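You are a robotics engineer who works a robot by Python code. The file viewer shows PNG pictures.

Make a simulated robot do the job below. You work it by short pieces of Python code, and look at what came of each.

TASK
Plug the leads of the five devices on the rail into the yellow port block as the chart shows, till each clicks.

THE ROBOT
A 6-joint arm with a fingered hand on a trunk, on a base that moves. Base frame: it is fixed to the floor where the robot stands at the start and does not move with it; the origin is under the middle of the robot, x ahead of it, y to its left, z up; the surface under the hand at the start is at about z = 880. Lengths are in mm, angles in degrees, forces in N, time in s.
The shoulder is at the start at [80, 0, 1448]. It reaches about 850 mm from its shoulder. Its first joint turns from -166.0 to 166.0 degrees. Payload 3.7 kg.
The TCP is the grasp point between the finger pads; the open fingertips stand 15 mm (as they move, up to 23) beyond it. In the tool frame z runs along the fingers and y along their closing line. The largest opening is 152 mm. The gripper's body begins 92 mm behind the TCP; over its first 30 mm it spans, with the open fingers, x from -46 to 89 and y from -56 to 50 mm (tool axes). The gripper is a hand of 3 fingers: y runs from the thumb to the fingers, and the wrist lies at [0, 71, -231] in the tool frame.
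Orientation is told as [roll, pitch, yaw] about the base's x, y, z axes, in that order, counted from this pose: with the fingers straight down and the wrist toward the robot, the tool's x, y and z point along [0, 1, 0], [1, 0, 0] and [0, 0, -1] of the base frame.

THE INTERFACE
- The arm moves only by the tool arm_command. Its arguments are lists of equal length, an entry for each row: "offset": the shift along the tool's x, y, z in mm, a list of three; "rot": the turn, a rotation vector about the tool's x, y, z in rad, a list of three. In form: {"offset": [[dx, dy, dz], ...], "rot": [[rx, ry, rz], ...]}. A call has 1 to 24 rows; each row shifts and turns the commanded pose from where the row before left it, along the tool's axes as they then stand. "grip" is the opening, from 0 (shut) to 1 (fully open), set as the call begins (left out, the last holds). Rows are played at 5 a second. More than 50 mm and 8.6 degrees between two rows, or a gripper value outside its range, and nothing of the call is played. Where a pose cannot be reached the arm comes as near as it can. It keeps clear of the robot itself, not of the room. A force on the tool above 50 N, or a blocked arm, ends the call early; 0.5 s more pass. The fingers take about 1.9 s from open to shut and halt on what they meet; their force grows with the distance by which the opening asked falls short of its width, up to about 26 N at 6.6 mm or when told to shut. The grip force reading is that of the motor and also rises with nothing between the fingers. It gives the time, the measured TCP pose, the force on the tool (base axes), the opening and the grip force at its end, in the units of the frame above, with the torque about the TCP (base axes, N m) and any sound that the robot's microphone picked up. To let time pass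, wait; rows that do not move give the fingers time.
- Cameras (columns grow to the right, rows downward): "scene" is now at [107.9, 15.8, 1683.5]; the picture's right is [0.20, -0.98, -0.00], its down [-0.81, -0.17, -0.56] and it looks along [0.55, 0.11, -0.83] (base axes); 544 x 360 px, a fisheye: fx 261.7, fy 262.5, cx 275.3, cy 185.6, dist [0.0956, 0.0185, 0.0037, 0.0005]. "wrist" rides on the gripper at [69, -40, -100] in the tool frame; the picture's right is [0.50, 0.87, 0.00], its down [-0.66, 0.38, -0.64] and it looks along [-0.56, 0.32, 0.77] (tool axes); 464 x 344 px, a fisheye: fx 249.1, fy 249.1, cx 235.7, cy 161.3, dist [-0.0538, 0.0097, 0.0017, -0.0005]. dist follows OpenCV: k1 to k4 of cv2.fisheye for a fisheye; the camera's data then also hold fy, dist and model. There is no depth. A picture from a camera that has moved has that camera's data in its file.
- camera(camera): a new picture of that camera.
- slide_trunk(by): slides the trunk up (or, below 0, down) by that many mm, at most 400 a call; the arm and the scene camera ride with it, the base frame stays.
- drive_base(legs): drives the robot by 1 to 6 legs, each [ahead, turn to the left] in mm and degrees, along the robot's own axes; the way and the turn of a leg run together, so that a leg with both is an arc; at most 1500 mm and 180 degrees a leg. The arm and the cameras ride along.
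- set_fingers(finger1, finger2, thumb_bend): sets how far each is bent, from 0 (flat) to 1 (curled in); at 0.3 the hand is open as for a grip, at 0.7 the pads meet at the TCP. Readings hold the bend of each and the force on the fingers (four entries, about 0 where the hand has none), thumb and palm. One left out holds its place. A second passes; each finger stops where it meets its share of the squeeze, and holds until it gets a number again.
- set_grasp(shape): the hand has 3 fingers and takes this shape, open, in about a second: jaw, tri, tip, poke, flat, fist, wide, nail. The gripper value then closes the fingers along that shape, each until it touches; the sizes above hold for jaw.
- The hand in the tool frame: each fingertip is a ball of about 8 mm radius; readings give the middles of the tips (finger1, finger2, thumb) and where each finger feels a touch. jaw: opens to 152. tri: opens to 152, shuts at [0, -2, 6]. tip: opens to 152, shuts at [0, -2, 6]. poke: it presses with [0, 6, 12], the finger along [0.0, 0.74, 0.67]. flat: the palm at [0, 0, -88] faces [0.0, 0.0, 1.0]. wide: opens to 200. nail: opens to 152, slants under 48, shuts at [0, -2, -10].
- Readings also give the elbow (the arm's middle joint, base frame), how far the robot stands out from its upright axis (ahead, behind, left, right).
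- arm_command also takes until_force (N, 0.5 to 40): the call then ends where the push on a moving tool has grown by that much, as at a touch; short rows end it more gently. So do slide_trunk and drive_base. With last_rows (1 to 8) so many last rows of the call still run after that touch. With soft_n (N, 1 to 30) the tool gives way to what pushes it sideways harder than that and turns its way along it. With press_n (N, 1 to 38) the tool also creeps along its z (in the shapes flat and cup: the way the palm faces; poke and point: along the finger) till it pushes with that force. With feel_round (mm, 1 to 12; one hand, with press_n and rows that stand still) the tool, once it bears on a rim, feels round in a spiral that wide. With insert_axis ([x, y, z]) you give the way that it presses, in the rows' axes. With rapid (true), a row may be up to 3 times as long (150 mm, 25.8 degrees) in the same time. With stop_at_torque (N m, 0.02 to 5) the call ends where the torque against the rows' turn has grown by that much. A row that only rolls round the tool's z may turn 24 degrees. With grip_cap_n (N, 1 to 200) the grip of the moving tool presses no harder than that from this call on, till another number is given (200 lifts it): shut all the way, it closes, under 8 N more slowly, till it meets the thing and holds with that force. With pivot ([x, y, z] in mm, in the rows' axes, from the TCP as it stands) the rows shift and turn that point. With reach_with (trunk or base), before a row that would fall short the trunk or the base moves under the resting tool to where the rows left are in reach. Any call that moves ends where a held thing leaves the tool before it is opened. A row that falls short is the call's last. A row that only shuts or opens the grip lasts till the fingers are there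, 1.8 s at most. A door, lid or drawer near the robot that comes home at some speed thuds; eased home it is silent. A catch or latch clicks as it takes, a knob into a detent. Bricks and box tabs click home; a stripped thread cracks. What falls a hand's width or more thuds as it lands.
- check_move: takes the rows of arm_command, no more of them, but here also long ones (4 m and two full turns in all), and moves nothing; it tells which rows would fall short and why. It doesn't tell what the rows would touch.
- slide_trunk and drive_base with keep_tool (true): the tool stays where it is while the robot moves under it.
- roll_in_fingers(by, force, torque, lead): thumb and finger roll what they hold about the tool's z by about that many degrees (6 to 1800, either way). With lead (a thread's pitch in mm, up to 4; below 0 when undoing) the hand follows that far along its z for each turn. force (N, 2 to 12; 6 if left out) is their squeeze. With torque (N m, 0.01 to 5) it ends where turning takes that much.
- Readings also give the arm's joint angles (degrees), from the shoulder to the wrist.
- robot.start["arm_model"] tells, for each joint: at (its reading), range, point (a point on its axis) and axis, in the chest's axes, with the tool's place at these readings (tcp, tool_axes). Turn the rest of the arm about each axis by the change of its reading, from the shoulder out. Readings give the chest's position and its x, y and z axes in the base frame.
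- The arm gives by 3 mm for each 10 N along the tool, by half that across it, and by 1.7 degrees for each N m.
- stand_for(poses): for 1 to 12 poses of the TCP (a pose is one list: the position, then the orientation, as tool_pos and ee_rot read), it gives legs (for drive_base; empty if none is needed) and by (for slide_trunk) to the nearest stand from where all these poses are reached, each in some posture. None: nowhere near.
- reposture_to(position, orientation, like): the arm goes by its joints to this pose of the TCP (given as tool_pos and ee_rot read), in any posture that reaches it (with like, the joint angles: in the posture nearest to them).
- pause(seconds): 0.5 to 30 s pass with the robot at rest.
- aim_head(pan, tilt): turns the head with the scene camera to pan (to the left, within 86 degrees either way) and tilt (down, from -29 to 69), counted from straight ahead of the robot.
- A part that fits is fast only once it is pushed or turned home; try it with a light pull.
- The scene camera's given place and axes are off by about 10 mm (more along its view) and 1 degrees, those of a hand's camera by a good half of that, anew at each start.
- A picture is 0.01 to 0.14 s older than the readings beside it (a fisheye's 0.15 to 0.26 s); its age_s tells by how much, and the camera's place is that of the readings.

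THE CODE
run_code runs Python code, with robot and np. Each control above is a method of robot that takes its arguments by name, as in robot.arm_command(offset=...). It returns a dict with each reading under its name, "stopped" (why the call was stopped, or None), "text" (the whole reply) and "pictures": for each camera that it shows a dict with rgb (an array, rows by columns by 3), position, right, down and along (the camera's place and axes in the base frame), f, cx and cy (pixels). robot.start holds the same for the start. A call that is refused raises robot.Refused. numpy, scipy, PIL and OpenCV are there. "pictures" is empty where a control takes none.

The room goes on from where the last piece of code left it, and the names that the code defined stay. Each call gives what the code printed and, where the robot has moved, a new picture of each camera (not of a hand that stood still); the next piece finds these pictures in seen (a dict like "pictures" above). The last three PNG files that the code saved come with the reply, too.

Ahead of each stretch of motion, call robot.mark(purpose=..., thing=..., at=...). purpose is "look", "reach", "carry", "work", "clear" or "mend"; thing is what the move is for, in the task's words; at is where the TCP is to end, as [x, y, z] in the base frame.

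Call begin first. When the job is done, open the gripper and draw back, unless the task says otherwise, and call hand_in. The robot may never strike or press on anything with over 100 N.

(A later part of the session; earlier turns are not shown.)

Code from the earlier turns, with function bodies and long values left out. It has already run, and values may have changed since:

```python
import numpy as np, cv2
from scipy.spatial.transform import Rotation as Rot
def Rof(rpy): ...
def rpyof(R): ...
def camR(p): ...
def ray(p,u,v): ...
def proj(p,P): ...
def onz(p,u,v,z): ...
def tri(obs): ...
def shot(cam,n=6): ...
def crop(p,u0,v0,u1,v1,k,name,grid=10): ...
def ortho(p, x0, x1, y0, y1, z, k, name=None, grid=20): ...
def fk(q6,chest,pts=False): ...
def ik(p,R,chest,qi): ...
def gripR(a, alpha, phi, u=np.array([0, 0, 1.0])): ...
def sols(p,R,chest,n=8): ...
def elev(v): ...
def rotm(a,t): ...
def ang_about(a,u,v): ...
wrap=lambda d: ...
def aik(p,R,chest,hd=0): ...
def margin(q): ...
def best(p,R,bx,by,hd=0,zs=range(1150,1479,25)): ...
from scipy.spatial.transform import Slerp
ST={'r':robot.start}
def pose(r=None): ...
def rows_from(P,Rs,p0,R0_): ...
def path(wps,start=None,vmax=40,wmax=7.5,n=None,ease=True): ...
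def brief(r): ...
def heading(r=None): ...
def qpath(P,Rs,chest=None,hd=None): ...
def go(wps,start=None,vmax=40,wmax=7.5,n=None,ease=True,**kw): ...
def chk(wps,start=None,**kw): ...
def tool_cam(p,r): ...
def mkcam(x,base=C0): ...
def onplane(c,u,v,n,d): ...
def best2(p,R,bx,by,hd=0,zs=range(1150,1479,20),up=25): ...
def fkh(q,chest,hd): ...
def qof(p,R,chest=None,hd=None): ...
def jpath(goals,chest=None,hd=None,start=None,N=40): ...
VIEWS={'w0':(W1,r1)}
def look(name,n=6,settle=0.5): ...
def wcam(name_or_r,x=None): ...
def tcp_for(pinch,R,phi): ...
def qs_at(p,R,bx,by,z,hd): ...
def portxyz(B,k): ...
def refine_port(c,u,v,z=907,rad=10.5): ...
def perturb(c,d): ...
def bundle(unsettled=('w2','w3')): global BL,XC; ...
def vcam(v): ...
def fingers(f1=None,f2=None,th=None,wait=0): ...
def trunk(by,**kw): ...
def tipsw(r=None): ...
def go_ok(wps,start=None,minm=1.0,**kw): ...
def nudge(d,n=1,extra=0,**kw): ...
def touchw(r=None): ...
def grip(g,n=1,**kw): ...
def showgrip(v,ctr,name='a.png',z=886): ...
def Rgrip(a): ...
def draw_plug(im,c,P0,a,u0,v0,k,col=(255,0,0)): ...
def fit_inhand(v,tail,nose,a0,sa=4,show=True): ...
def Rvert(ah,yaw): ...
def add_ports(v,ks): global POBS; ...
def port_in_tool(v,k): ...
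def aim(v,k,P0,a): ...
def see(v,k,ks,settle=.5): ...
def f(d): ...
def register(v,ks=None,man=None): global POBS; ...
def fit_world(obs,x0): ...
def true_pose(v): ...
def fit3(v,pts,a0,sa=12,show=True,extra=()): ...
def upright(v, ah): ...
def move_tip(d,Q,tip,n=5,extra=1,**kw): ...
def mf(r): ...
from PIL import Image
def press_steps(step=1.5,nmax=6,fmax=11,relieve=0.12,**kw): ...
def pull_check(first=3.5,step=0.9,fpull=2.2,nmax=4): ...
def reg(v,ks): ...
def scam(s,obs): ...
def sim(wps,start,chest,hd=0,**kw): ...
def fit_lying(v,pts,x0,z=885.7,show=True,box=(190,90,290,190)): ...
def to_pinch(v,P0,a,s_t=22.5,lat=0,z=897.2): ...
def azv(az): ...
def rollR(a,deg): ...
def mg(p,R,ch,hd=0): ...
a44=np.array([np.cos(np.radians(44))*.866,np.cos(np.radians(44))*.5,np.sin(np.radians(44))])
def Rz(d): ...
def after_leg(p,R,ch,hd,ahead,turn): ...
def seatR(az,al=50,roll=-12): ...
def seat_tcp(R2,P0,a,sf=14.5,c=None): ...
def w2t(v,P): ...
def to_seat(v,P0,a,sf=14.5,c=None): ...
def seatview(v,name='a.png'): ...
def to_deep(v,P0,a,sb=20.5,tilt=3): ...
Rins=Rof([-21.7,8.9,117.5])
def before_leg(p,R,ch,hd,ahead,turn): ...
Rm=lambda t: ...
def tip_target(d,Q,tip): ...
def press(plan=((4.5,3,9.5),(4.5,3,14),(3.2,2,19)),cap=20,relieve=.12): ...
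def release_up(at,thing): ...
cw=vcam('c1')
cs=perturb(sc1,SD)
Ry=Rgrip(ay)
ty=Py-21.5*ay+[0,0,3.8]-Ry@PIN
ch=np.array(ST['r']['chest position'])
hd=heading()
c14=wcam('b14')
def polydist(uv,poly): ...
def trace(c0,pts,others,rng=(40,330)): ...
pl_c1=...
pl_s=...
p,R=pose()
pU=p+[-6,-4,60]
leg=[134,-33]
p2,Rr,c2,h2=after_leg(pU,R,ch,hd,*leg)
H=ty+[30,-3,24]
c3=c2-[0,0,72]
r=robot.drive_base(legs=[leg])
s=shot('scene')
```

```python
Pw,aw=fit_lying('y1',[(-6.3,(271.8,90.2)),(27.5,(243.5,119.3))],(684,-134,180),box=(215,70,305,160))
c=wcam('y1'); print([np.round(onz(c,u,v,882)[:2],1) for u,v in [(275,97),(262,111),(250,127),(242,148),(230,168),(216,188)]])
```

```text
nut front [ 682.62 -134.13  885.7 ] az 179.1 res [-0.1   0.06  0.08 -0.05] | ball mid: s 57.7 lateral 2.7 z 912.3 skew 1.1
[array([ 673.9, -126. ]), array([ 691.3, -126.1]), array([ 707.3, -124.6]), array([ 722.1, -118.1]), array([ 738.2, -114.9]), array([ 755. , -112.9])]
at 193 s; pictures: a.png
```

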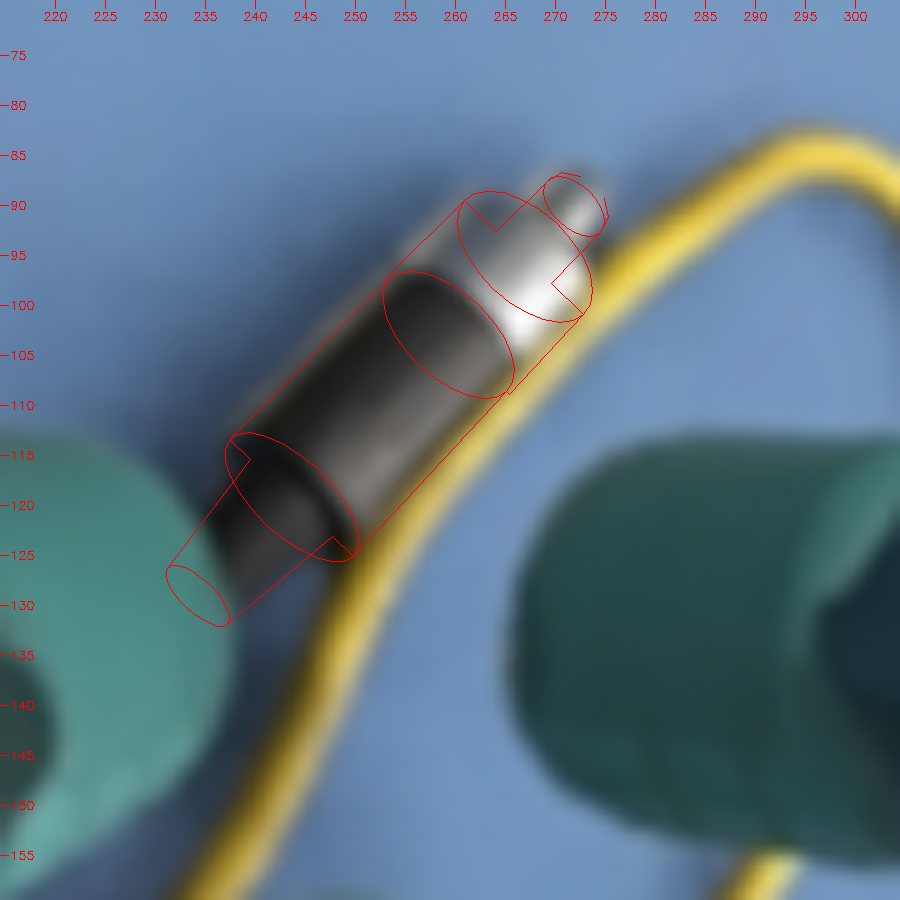

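```python
p,R=pose(); T=tipsw(VIEWS['y1'][1]); m=(T[1]+T[2])/2; o=p-m
W=lambda x,y,z:(np.array([x+o[0],y+o[1],z]),R)
wps=[W(735,-141,907),W(733.5,-141,901.4),W(728,-130.5,901.4),W(716,-132.5,901.4),W(705.3,-134.5,901.4)]
go_ok(wps,vmax=6)
w=look('y2',settle=0)
crop(w,180,80,320,220,7,'b.png',10); ortho(wcam('y2'),660,760,-160,-90,883,9,'a.png',10); print(tipsw())
```

```text
t 195.5 stop None pos [704.2, -136.4, 902.3] rpy [41.1, -17.7, 111.2] F [0.7, 0.0, 0.9] T [0.04, -0.05, -0.04]
   q [-15.9, 34.4, 0.0, 54.1, -39.0, -104.6, -140.7] chest [283.6, -8.1, 1392.1] bend [0.65, 0.65, 0.65] ff [0.1, 0.1, 0.0, 0.0, 0.0, 0.0] tips [[15.1, 9.0, 5.9], [-16.0, 9.4, 6.2], [0.5, -18.3, 6.4]]
   extra {"joints allow a turn about the tool's z of": [30.0, -30.0]}
[[ 687.48 -135.48  910.26]
 [ 706.73 -120.86  890.69]
 [ 705.74 -153.04  892.45]]
at 196 s; pictures: scene, wrist, b.png, a.png
```

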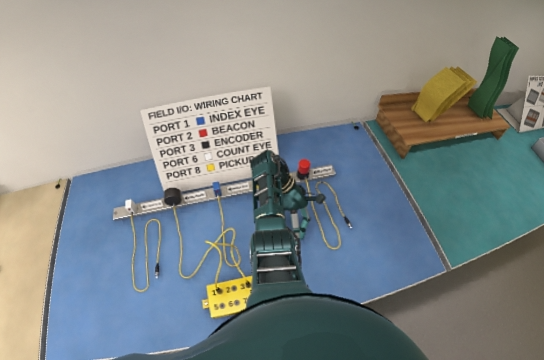

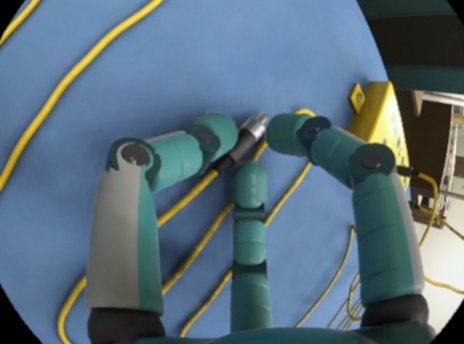

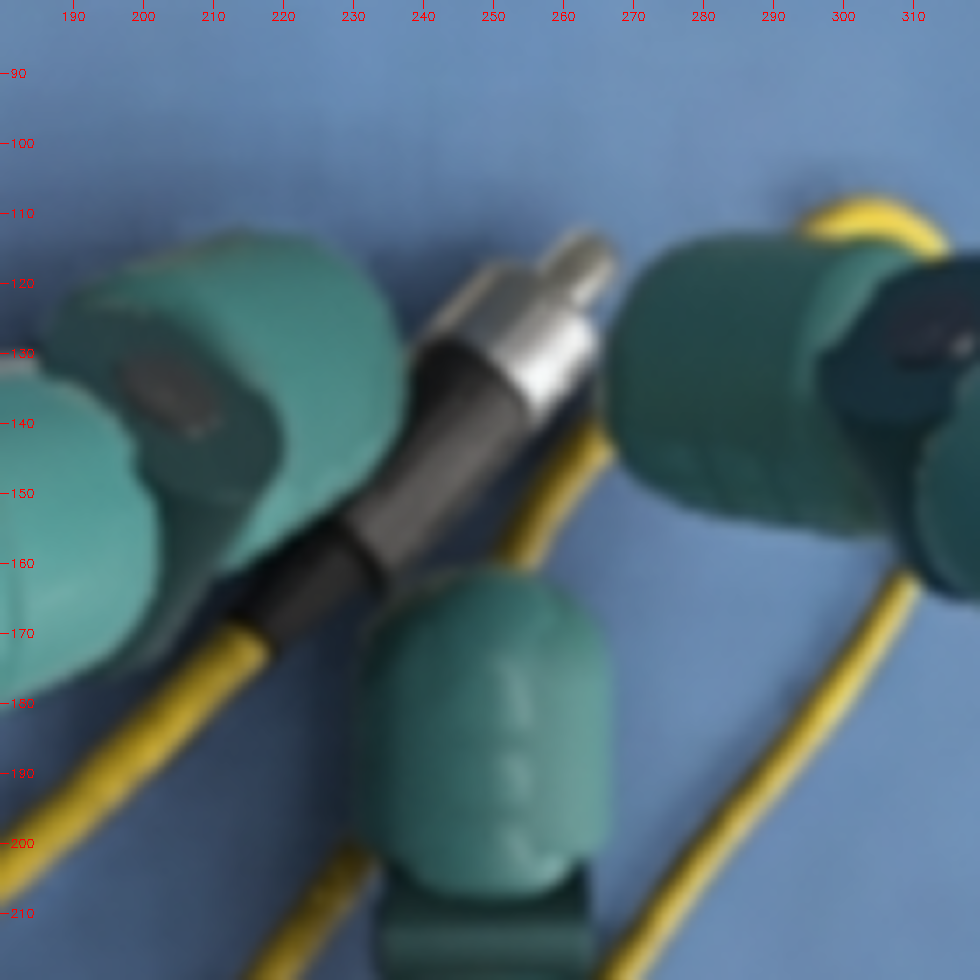

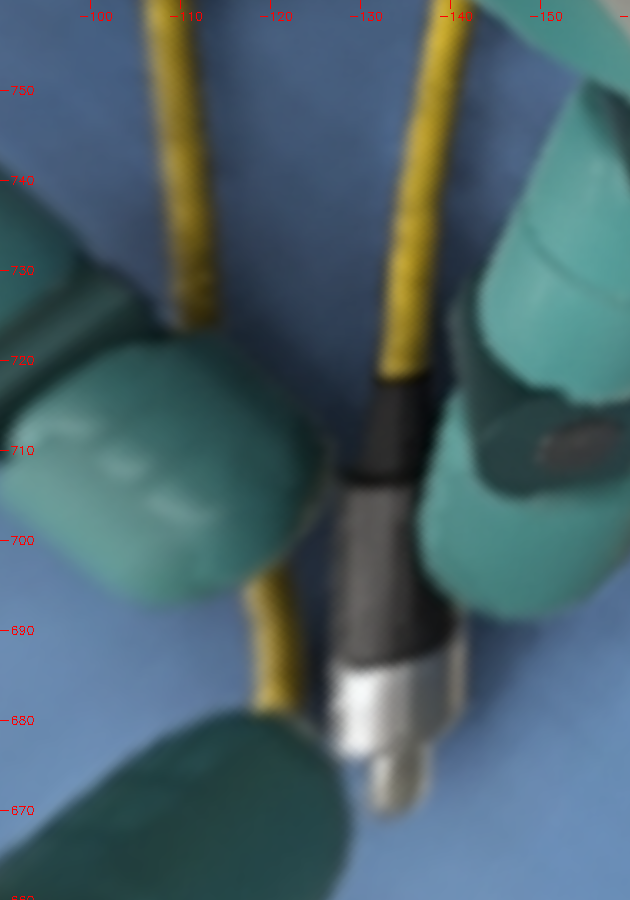

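```python
Pw,aw=fit_lying('y2',[(-6.3,(263.2,117.0)),(37.5,(215.5,171.0))],(683,-134,180),show=False)
d=to_pinch('y2',Pw,aw,s_t=22); print(d)
p,R=pose()
rows=[[d[0],1.5,-1.2],[0,d[1]+2.6-1.5,0],[0,0,0],[0,-2.2,0],[0,-.4,-1.6],[0,0,d[2]+2.8-.3],[0,0,0]]
r=robot.arm_command(offset=[(R.T@np.array(x,float)).tolist() for x in rows],rot=[[0,0,0]]*len(rows)); ST['r']=r; brief(r)
w=look('y3',settle=0)
Image.fromarray(np.hstack([crop(VIEWS[v][0],190,90,290,210,7,None,5) for v in ('y3','w22a')])).save('b.png')
```

```text
nut front [ 681.36 -136.04  885.7 ] az 180.1 res [-0.72  0.46  0.49 -0.44] | ball mid: s 24.9 lateral 0.9 z 891.6 skew -1.8
[-2.88  0.93 -5.1 ]
t 197.1 stop None pos [701.1, -133.5, 900.7] rpy [41.1, -18.0, 111.5] F [0.8, 1.7, 11.4] T [0.13, 0.02, 0.0]
   q [-16.1, 34.0, 0.0, 54.3, -38.7, -104.7, -140.5] chest [281.7, -6.9, 1392.6] bend [0.65, 0.66, 0.65] ff [0.0, 0.0, 0.0, 0.0, 3.1, 0.0] tips [[15.1, 9.0, 5.9], [-13.5, 8.2, 4.3], [0.5, -18.3, 6.4]]
   extra {'touch': [None, None, [-4.7, -20.0, 14.8]], "joints allow a turn about the tool's z of": [30.0, -30.0]}
at 197 s; pictures: scene, wrist, b.png
```

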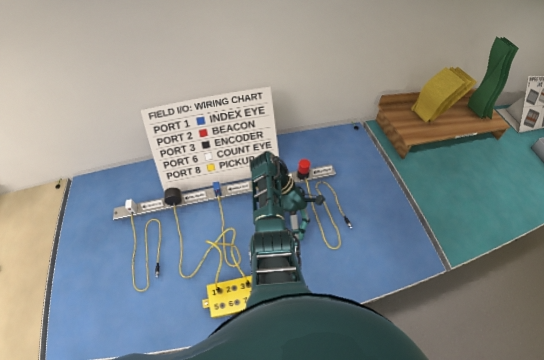

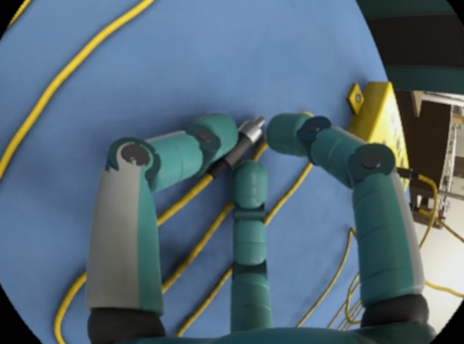

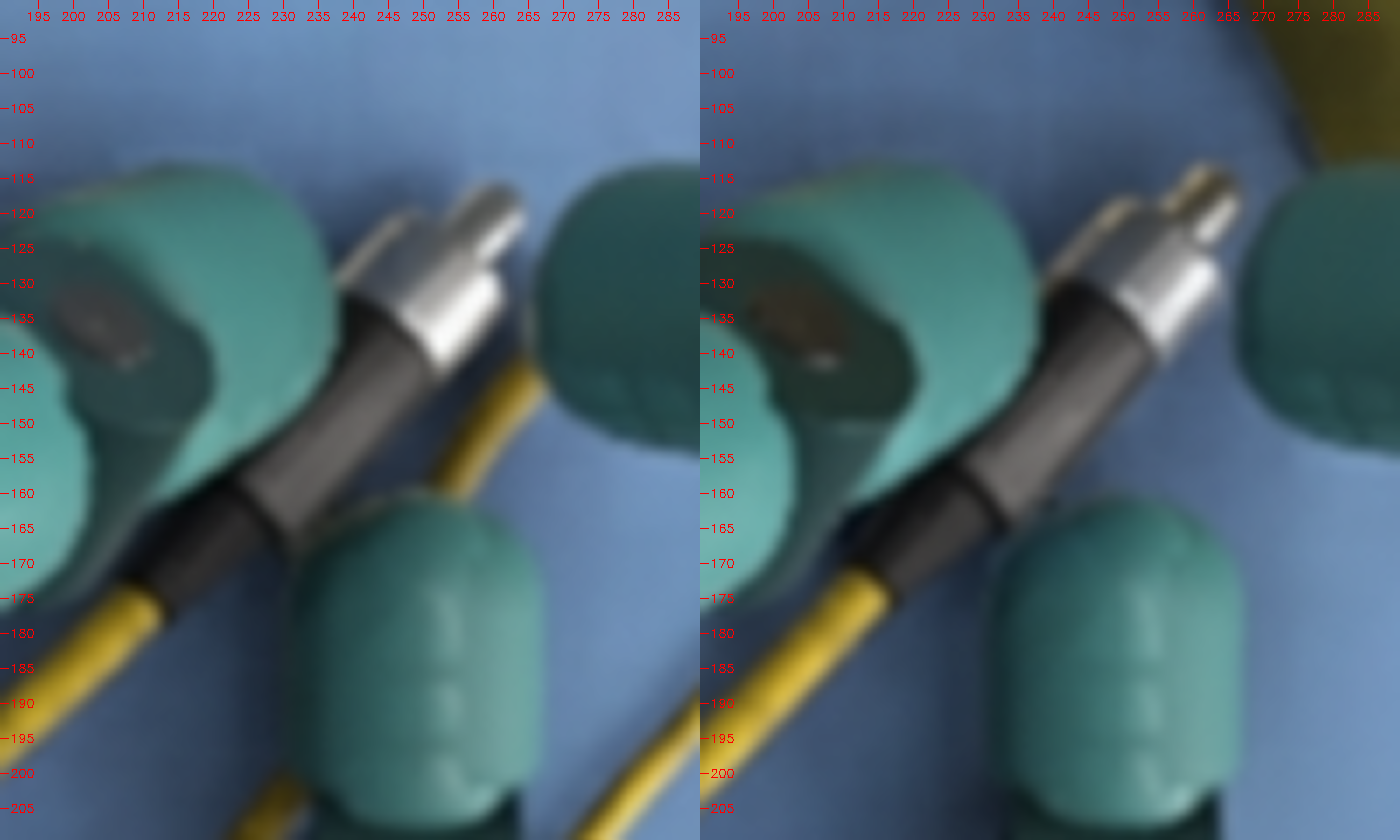

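```python
c=wcam('y3'); print([np.round(onz(c,u,v,882)[:2],1) for u,v in [(265,143),(259,150),(254,159),(229,201),(225,208),(200,243),(180,270)]]); print(tipsw())
im=ortho(c,660,760,-160,-90,882,9,None,10)
for t in tipsw(): cv2.circle(im,(int((-90-t[1])*9),int((760-t[0])*9)),8*9,(255,0,0),1)
Image.fromarray(im).save('a.png')
fit_lying('y3',[(-6.3,(259.5,120.7)),(37.5,(209.5,175.5))],(683,-134,180),show=False)
c=wcam('y2'); print([np.round(onz(c,u,v,882)[:2],1) for u,v in [(265,143),(258,150),(253,160),(231,201),(224,210)]])
```

```text
[array([ 679.1, -118. ]), array([ 685.6, -118.1]), array([ 692. , -116.6]), array([ 721.5, -110.8]), array([ 726.3, -109.7]), array([ 752.2, -107.1]), array([ 773.4, -105.2])]
[[ 684.39 -132.7   908.69]
 [ 703.7  -120.07  891.71]
 [ 702.7  -150.08  890.77]]
nut front [ 682.85 -134.43  885.7 ] az 179.3 res [-0.67  0.42  0.46 -0.4 ] | ball mid: s 20.4 lateral 0.4 z 891.2 skew -1.2
[array([ 681.5, -119.8]), array([ 688.6, -120.5]), array([ 695.5, -118.5]), array([ 723.5, -111.5]), array([ 730.6, -111.3])]
at 197 s; pictures: a.png
```

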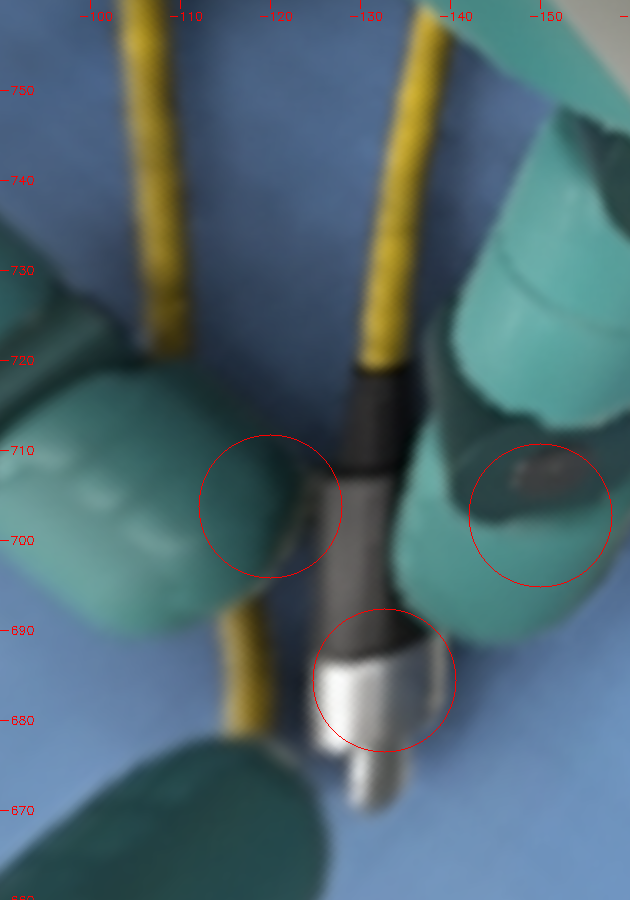

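```python
robot.mark(purpose='mend',thing='second finger off the loop beside the pickup plug',at=[704,-138,900])
p,R=pose()
rows=[[0,0,2.5],[.5,0,2.3],[1,-2.3,0],[1,-2.2,0],[0,0,-2.2],[0,0,-2.0],[0,0,0]]
r=robot.arm_command(offset=[(R.T@np.array(x,float)).tolist() for x in rows],rot=[[0,0,0]]*len(rows)); ST['r']=r; brief(r)
w=look('y4',settle=0)
Image.fromarray(np.hstack([crop(VIEWS[v][0],190,90,290,210,7,None,5) for v in ('y4','y3')])).save('b.png'); print(tipsw())
```

```text
t 198.6 stop None pos [701.9, -136.7, 899.8] rpy [41.1, -18.1, 111.5] F [-1.7, 4.3, 11.2] T [0.26, -0.01, 0.05]
   q [-15.6, 34.5, 0.0, 53.3, -38.6, -104.0, -140.8] chest [281.6, -6.9, 1391.4] bend [0.65, 0.65, 0.65] ff [0.0, 8.9, 0.1, 0.1, 0.5, 0.0] tips [[15.1, 9.0, 5.9], [-15.1, 10.0, 5.9], [0.5, -18.3, 6.4]]
   extra {'touch': [None, [-20.3, 5.9, 13.0], [-5.1, -18.6, 15.0]], "joints allow a turn about the tool's z of": [30.0, -30.0]}
[[ 685.19 -135.92  907.81]
 [ 703.76 -120.95  889.25]
 [ 703.5  -153.27  889.84]]
at 199 s; pictures: scene, wrist, b.png
```

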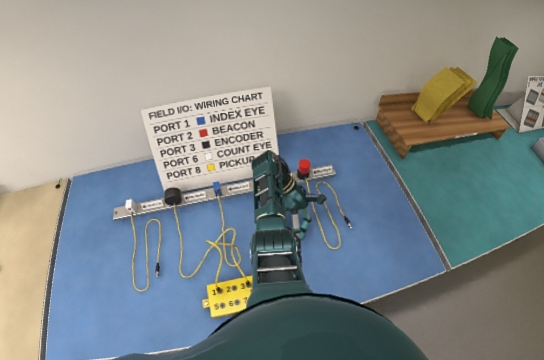

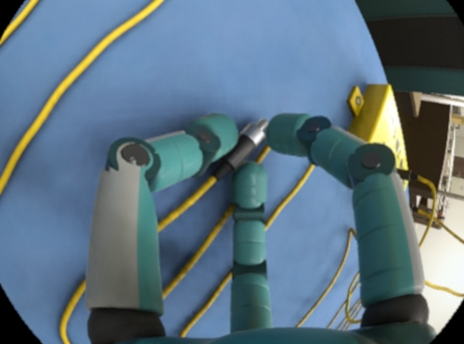

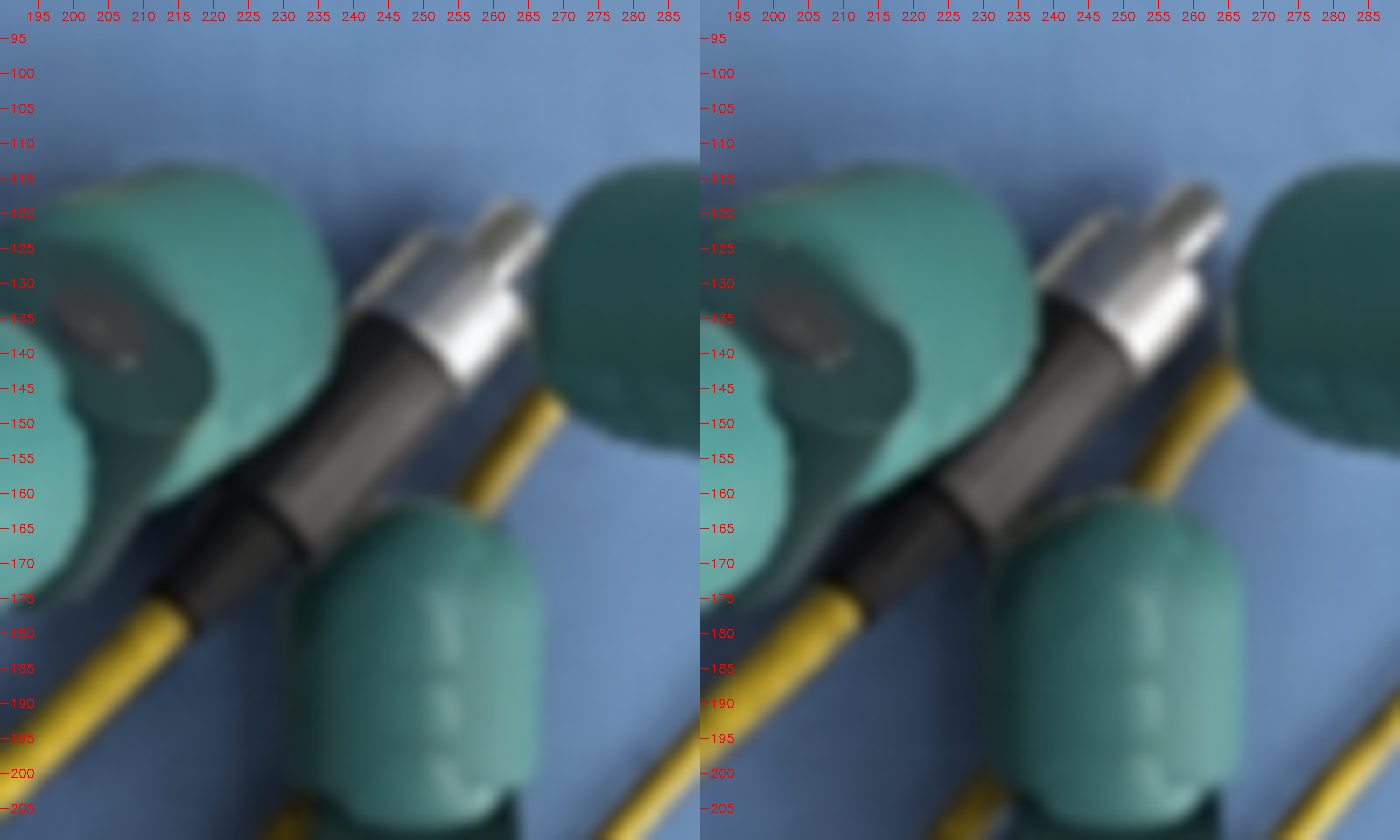

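```python
robot.mark(purpose='reach',thing='pickup plug (yellow), pinch',at=[702,-135,898])
p,R=pose()
rows=[np.array([0.5,1.8,0])]+[np.zeros(3)]*5
r=robot.arm_command(offset=[(R.T@x).tolist() for x in rows],rot=[[0,0,0]]*6,grip=5/152,grip_cap_n=8); ST['r']=r; brief(r)
w=look('y5',settle=0)
Image.fromarray(np.hstack([crop(VIEWS[v][0],190,90,290,210,7,None,5) for v in ('y5','b4')])).save('b.png')
```

```text
t 199.9 stop None pos [703.9, -136.5, 898.2] rpy [41.3, -17.7, 111.4] F [0.8, 0.0, 8.8] T [0.0, 0.03, 0.01]
   q [-15.8, 34.7, 0.0, 52.7, -38.9, -103.7, -140.2] chest [282.6, -7.6, 1392.1] bend [0.72, 0.68, 0.68] ff [5.6, 8.8, 0.0, 0.1, 10.1, 0.1] tips [[3.4, 2.5, 2.8], [-10.8, 6.7, 6.2], [-0.3, -12.6, 5.8]]
   extra {'mean force': [0.36, 0.28, 8.64], 'touch': [[2.1, 1.4, 11.4], [-8.7, 1.7, 7.1], [-4.6, -8.9, 7.8]], "joints allow a turn about the tool's z of": [30.0, -30.0]}
at 200 s; pictures: scene, wrist, b.png
```

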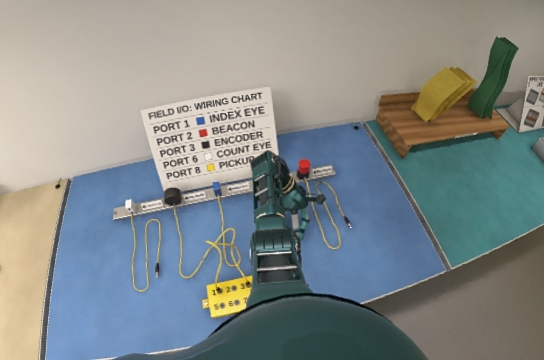

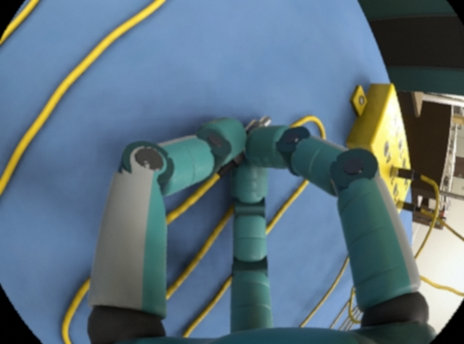

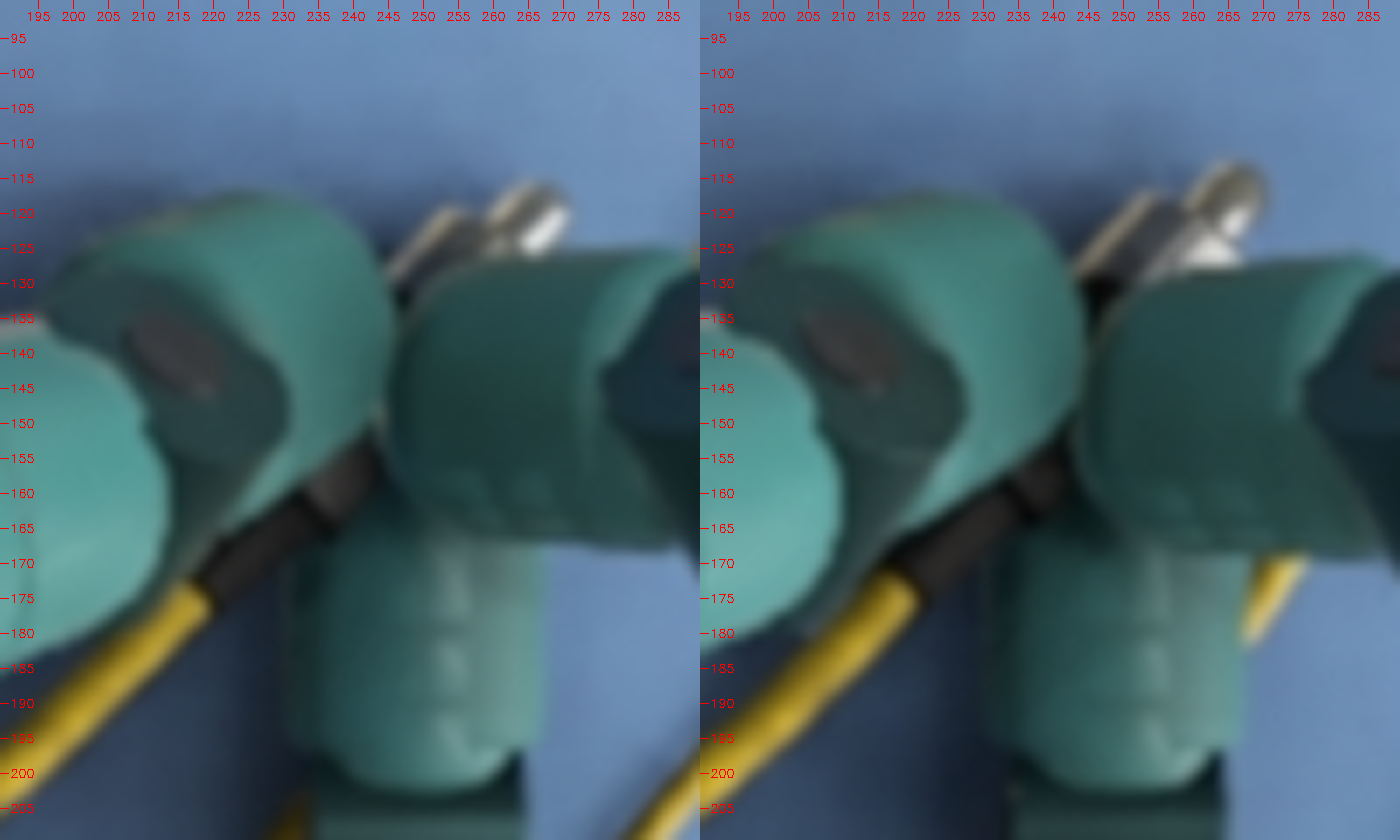

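```python
robot.mark(purpose='carry',thing='pickup plug (yellow) to the corner of the block, to grip it firmly',at=[612,-56,928])
p,R=pose()
rows=[[0,0,1.5],[0,0,2],[0,0,2.5],[0,0,3],[0,0,5],[0,0,5],[0,0,2]]
r=robot.arm_command(offset=[(R.T@np.array(x,float)).tolist() for x in rows],rot=[[0,0,0]]*len(rows)); ST['r']=r; brief(r)
w=look('y6',settle=0)
Image.fromarray(np.hstack([crop(VIEWS[v][0],190,90,290,190,7,None,5) for v in ('y6','b5')])).save('b.png')
```

```text
t 201.6 stop None pos [704.5, -136.7, 918.5] rpy [41.0, -17.7, 111.4] F [0.2, -0.1, 0.3] T [-0.01, -0.02, 0.02]
   q [-15.8, 33.8, 0.0, 58.9, -39.8, -107.6, -143.5] chest [284.1, -7.7, 1392.2] bend [0.72, 0.68, 0.68] ff [0.0, 4.0, 0.0, 0.0, 3.9, 0.0] tips [[4.7, 3.4, 2.5], [-11.1, 7.0, 5.8], [0.4, -13.1, 7.5]]
   extra {'touch': [None, [-9.7, 0.9, 8.2], [-3.4, -8.1, 8.2]], "joints allow a turn about the tool's z of": [40.0, -30.0]}
at 202 s; pictures: scene, wrist, b.png
```

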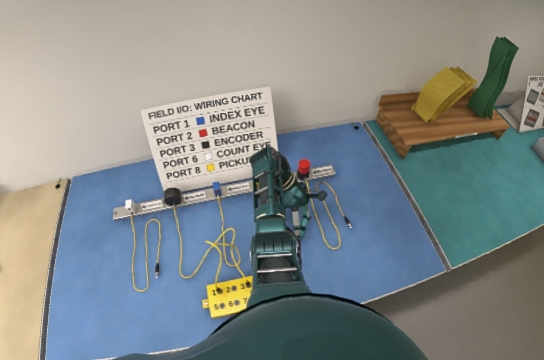

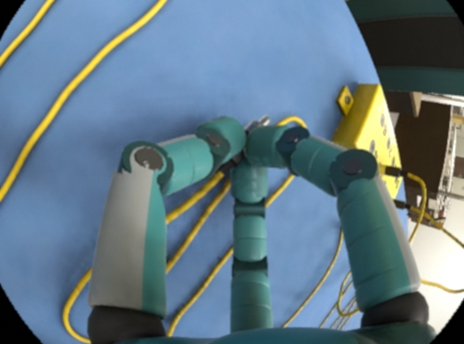

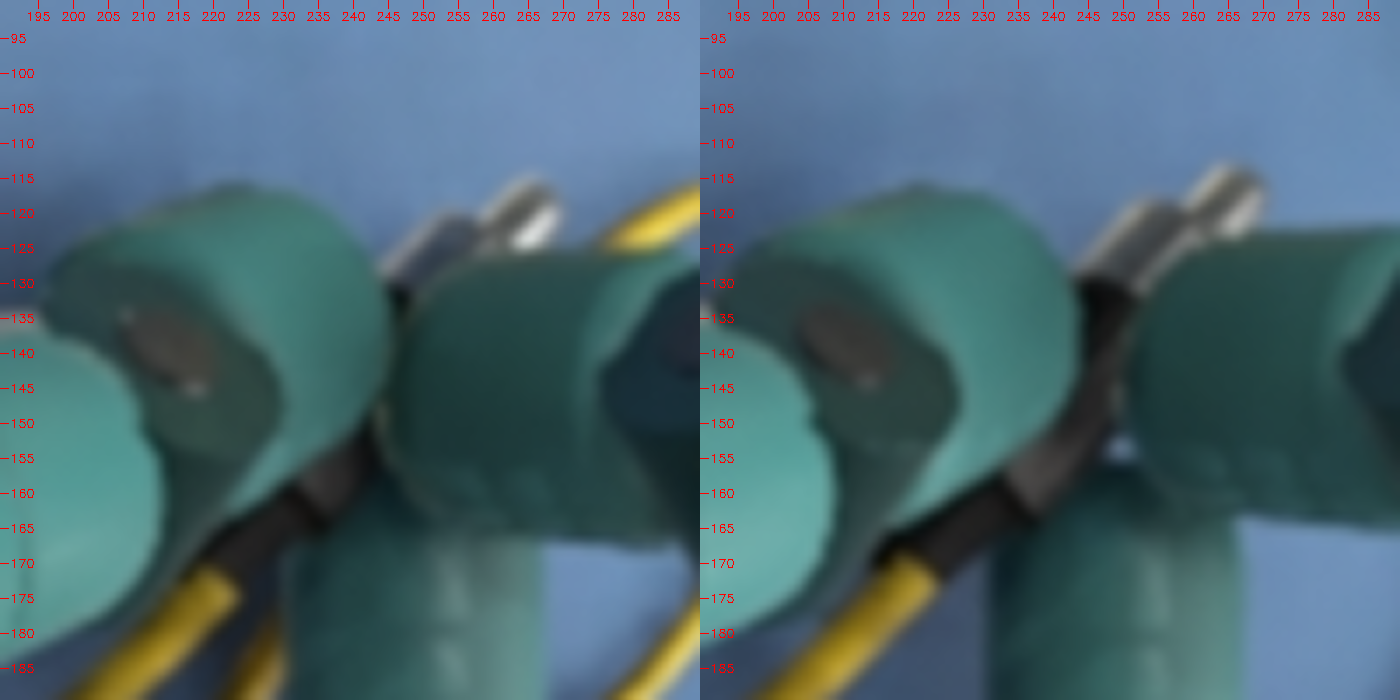

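```python
Pp,ap=fit_inhand('y6',np.array([219.5,173.0]),np.array([264.8,120.3]),a44,show=False)
R2=seatR(160); t1=seat_tcp(R2,Pp,ap); print(t1)
p,R=pose(); ch=np.array(ST['r']['chest position']); hd=heading()
def lift_path(p,R,pre,Rpre):
    sl=Slerp([0,1],Rot.from_matrix([R,Rpre])); Rm=lambda t:sl(t).as_matrix(); d=pre-p
    return [(p+[2,-1,12],R),(p+d*[.4,.4,0]+[0,0,max(22,.3*d[2])],Rm(.3)),(p+d*[.72,.72,.7],Rm(.65)),(pre,Rpre)]
def minmg(wps,start,ch,hd,**kw):
    P,Rs,_,_=path(wps,start,**kw); return min(mg(a,b,ch,hd) for a,b in zip(P,Rs))
for ahead in (-52,-65,-80,-95):
    for dz in (30,40,50,60,72):
        p2,Rr,c2,h2=after_leg(p+[0,0,dz],R,ch+[0,0,dz],hd,ahead,11)
        m1=minmg([(t1+[3,-1,11],R2),(t1-[0,0,8],R2)],(p2,Rr),c2,h2,vmax=15)
        pre=c2*[1,1,0]+425*azv(h2)+[0,0,975]
        m2=minmg(lift_path(t1-[0,0,7],R2,pre,Rz(h2)@Rins),(t1-[0,0,7],R2),c2,h2)
        print(ahead,dz,np.round(p2),np.round(c2),round(m1,1),round(m2,1))
```

```text
nut front [ 4.53  4.34 24.98] axis [0.57 0.36 0.74] dev [-1.57 -3.97] res [-0.34  0.04  0.12 -0.27  0.21 -0.74  0.2  -0.39 -0.99] pinch at 21.575024367420372 tip [ 9.62  7.57 31.67]
[612.41 -56.51 927.42]
-52 30 [671. -41. 948.] [ 234.    5. 1422.] -3.9 -3.9
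-52 40 [671. -41. 958.] [ 234.    5. 1432.] -2.0 -1.9
-52 50 [671. -41. 968.] [ 234.    5. 1442.] -0.2 0.2
-52 60 [671. -41. 978.] [ 234.    5. 1452.] 1.5 2.3
-52 72 [671. -41. 990.] [ 234.    5. 1464.] 3.2 4.7
-65 30 [658. -38. 948.] [ 221.    8. 1422.] -1.7 -2.4
-65 40 [658. -38. 958.] [ 221.    8. 1432.] 0.1 -0.5
-65 50 [658. -38. 968.] [ 221.    8. 1442.] 1.8 1.5
-65 60 [658. -38. 978.] [ 221.    8. 1452.] 3.4 3.5
-65 72 [658. -38. 990.] [ 221.    8. 1464.] 5.1 6.0
-80 30 [644. -35. 948.] [ 207.   12. 1422.] 1.1 -1.0
-80 40 [644. -35. 958.] [ 207.   12. 1432.] 2.9 1.0
-80 50 [644. -35. 968.] [ 207.   12. 1442.] 4.2 3.0
-80 60 [644. -35. 978.] [ 207.   12. 1452.] 5.4 5.0
-80 72 [644. -35. 990.] [ 207.   12. 1464.] 3.0 7.6
-95 30 [629. -31. 948.] [ 192.   16. 1422.] 4.4 0.6
-95 40 [629. -31. 958.] [ 192.   16. 1432.] 5.4 2.5
-95 50 [629. -31. 968.] [ 192.   16. 1442.] 3.8 4.4
-95 60 [629. -31. 978.] [ 192.   16. 1452.] -99 4.0
-95 72 [629. -31. 990.] [ 192.   16. 1464.] -99 -99
at 202 s; pictures: none, as the robot has not moved
```

```python
trunk(55)
assert min(ST['r']['finger forces'][1],ST['r']['finger forces'][4])>1.2
r=robot.drive_base(legs=[[-85,9]]); ST['r']=r; brief(r)
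assert min(ST['r']['finger forces'][1],ST['r']['finger forces'][4])>1.2
go_ok([(t1+[3,-1,11],R2)],vmax=18,wmax=6)
w=look('y7',settle=.6); brief(ST['r']); seatview('y7')
```

```text
t 202.9 stop None pos [704.2, -137.4, 972.4] rpy [41.2, -17.7, 111.4] F [0.2, -0.1, -0.4] T [0.03, -0.01, -0.01]
   q [-15.8, 33.7, 0.0, 59.2, -39.9, -107.9, -143.8] chest [283.9, -8.5, 1445.1] bend [0.72, 0.68, 0.68] ff [0.0, 4.0, 0.1, 0.1, 3.9, 0.0] tips [[4.7, 3.4, 2.5], [-11.1, 7.0, 5.8], [0.4, -13.1, 7.5]]
   extra {'touch': [None, [-10.4, 1.0, 7.5], [-3.4, -9.0, 7.6]]}
t 204.6 stop None pos [636.6, -47.3, 972.5] rpy [41.2, -17.4, 120.9] F [1.0, -0.1, -0.1] T [-0.01, 0.02, 0.0]
   q [-16.1, 33.6, 0.0, 59.4, -40.3, -107.8, -143.9] chest [202.6, 12.5, 1445.2] bend [0.72, 0.68, 0.68] ff [0.1, 3.8, 0.0, 0.0, 3.9, 0.0] tips [[4.7, 3.4, 2.5], [-11.1, 7.0, 5.8], [0.4, -13.1, 7.5]]
   extra {'touch': [None, [-9.9, 1.4, 8.1], [-4.8, -8.5, 7.6]]}
t 206.6 stop None pos [616.4, -55.8, 937.3] rpy [40.9, -33.7, 92.8] F [-0.5, 0.4, -0.6] T [0.03, 0.02, -0.01]
   q [-0.7, 39.8, 0.0, 39.5, -19.4, -106.2, -129.0] chest [203.6, 13.4, 1445.3] bend [0.72, 0.68, 0.68] ff [0.0, 3.8, 0.0, 0.0, 3.8, 0.0] tips [[4.7, 3.4, 2.5], [-11.1, 7.0, 5.8], [0.4, -13.1, 7.5]]
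   extra {'touch': [None, [-10.1, 0.8, 8.1], [-3.8, -8.4, 8.3]], "joints allow a turn about the tool's z of": [10.0, -50.0]}
t 207.2 stop None pos [616.4, -55.9, 937.4] rpy [40.8, -33.8, 92.9] F [0.3, 0.5, -0.5] T [0.02, -0.02, 0.0]
   q [-0.7, 39.8, 0.0, 39.6, -19.4, -106.2, -129.0] chest [203.5, 13.6, 1445.3] bend [0.72, 0.68, 0.68] ff [0.1, 3.9, 0.1, 0.0, 3.9, 0.1] tips [[4.7, 3.4, 2.5], [-11.1, 7.0, 5.8], [0.4, -13.1, 7.5]]
   extra {'mean force': [-0.19, -0.02, -0.21], 'touch': [None, [-9.9, 0.9, 7.8], [-4.2, -8.6, 7.9]]}
at 207 s; pictures: scene, wrist, a.png
```

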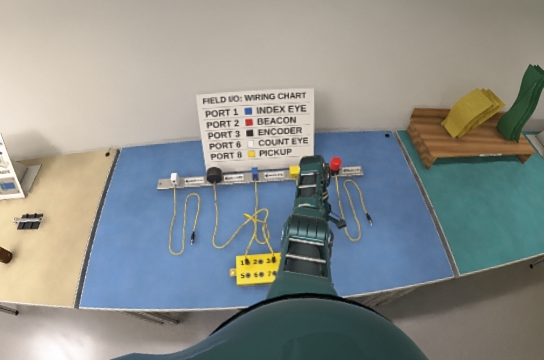

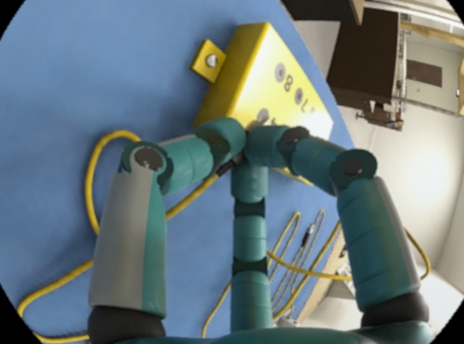

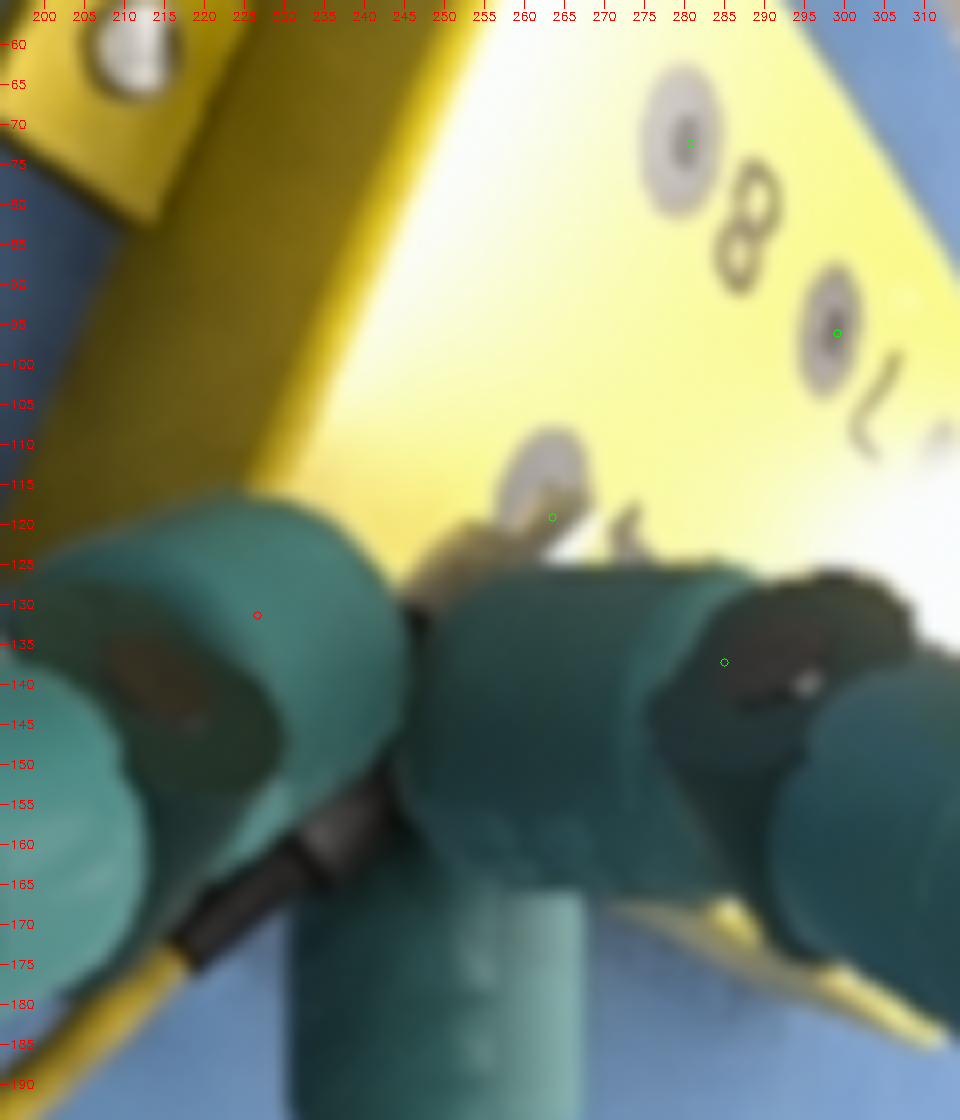

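```python
register('y7',man={8:(279.5,72.2),7:(298.1,95.8)})
Pp,ap=fit_inhand('y7',np.array([216.5,174.0]),np.array([264.5,120.3]),ap,show=False)
d=to_seat('y7',Pp,ap,sf=14)
p,R=pose()
rows=[d*[.5,.5,.3],d*[.4,.4,.35],d*[.1,.1,.25],d*[0,0,.1]+[0,0,-.3],d*0]
r=robot.arm_command(offset=[(R.T@x).tolist() for x in rows],rot=[[0,0,0]]*5); ST['r']=r; brief(r)
w=look('y8',settle=0); seatview('y8')
```

```text
y7 VD [-0.14  0.27  0.73  0.03  0.02 -0.01] res [ 0.  -0.1  0.   0.1]
nut front [ 4.67  3.54 23.7 ] axis [0.6  0.36 0.71] dev [0.83 2.58] res [ 0.08 -0.16 -0.17  0.1  -0.09 -0.22  0.19  0.21  0.64] pinch at 21.009561578546517 tip [10.08  6.82 30.1 ]
move [ -4.25  -0.22 -10.66] plug axis [-0.94  0.34  0.08]
t 208.6 stop None pos [611.3, -56.8, 928.9] rpy [40.9, -33.8, 92.9] F [-0.3, -0.1, 3.0] T [0.0, 0.01, -0.03]
   q [-0.6, 39.5, 0.0, 37.8, -19.3, -104.2, -128.5] chest [202.5, 14.7, 1444.8] bend [0.72, 0.68, 0.68] ff [1.3, 6.6, 0.0, 0.1, 5.9, 0.1] tips [[4.5, 2.7, 2.3], [-11.1, 7.0, 5.8], [0.0, -11.9, 5.9]]
   extra {'touch': [[1.5, 0.7, 11.5], [-9.9, 0.6, 7.4], [-4.1, -7.8, 6.7]], "joints allow a turn about the tool's z of": [10.0, -50.0]}
at 209 s; pictures: scene, wrist, a.png
```

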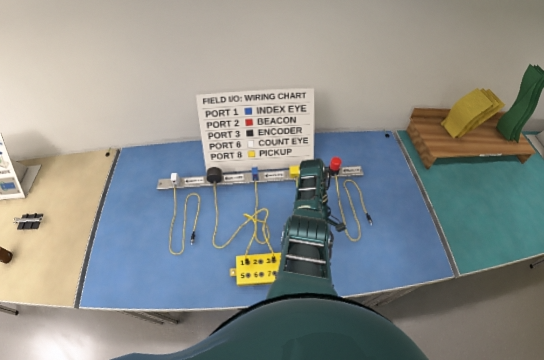

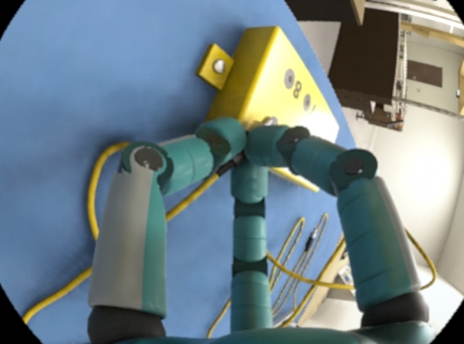

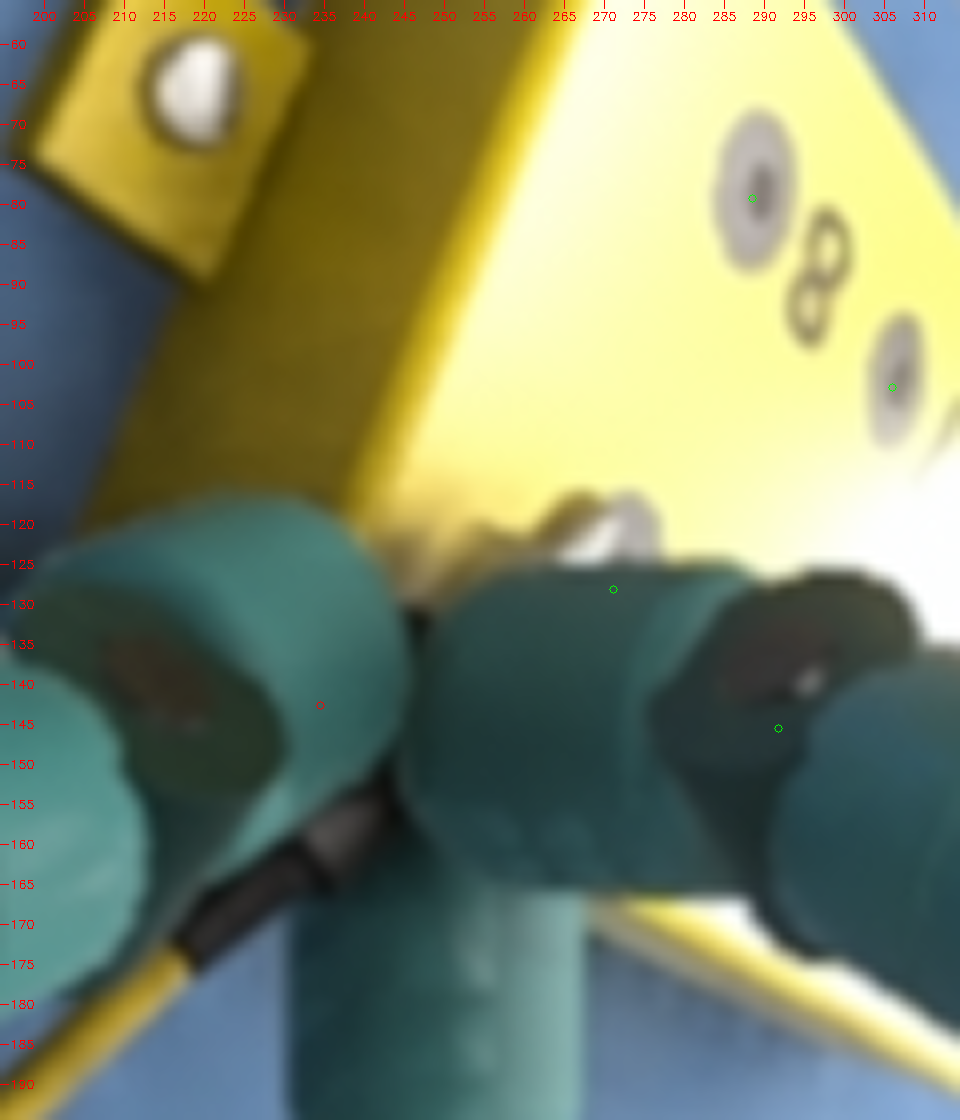

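```python
robot.mark(purpose='reach',thing='pickup plug on the corner of the block, for a deep three-tip grip',at=[612.5,-55.5,921])
p,R=pose(); d=np.array([1.0,0.8,-6.3])
rows=[d*0,d*.3,d*.4,d*.3,d*0]
r=robot.arm_command(offset=[(R.T@x).tolist() for x in rows],rot=[[0,0,0]]*5,grip=18.5/152); ST['r']=r; brief(r)
w=look('y9',settle=0)
Image.fromarray(np.hstack([crop(VIEWS[v][0],200,95,300,195,6,None,5) for v in ('y9','b8','w32')])).save('b.png')
```

```text
t 210.6 stop None pos [612.1, -57.3, 921.1] rpy [40.9, -33.7, 92.9] F [0.2, -0.2, 0.0] T [0.0, -0.02, -0.01]
   q [-0.5, 40.9, 0.0, 33.3, -19.1, -101.3, -127.5] chest [202.9, 14.7, 1444.8] bend [0.65, 0.65, 0.65] ff [0.1, 0.1, 0.0, 0.1, 0.0, 0.1] tips [[15.0, 9.5, 6.7], [-15.2, 8.9, 6.4], [0.5, -18.1, 5.9]]
   extra {"joints allow a turn about the tool's z of": [0.0, -50.0]}
at 211 s; pictures: scene, wrist, b.png
```

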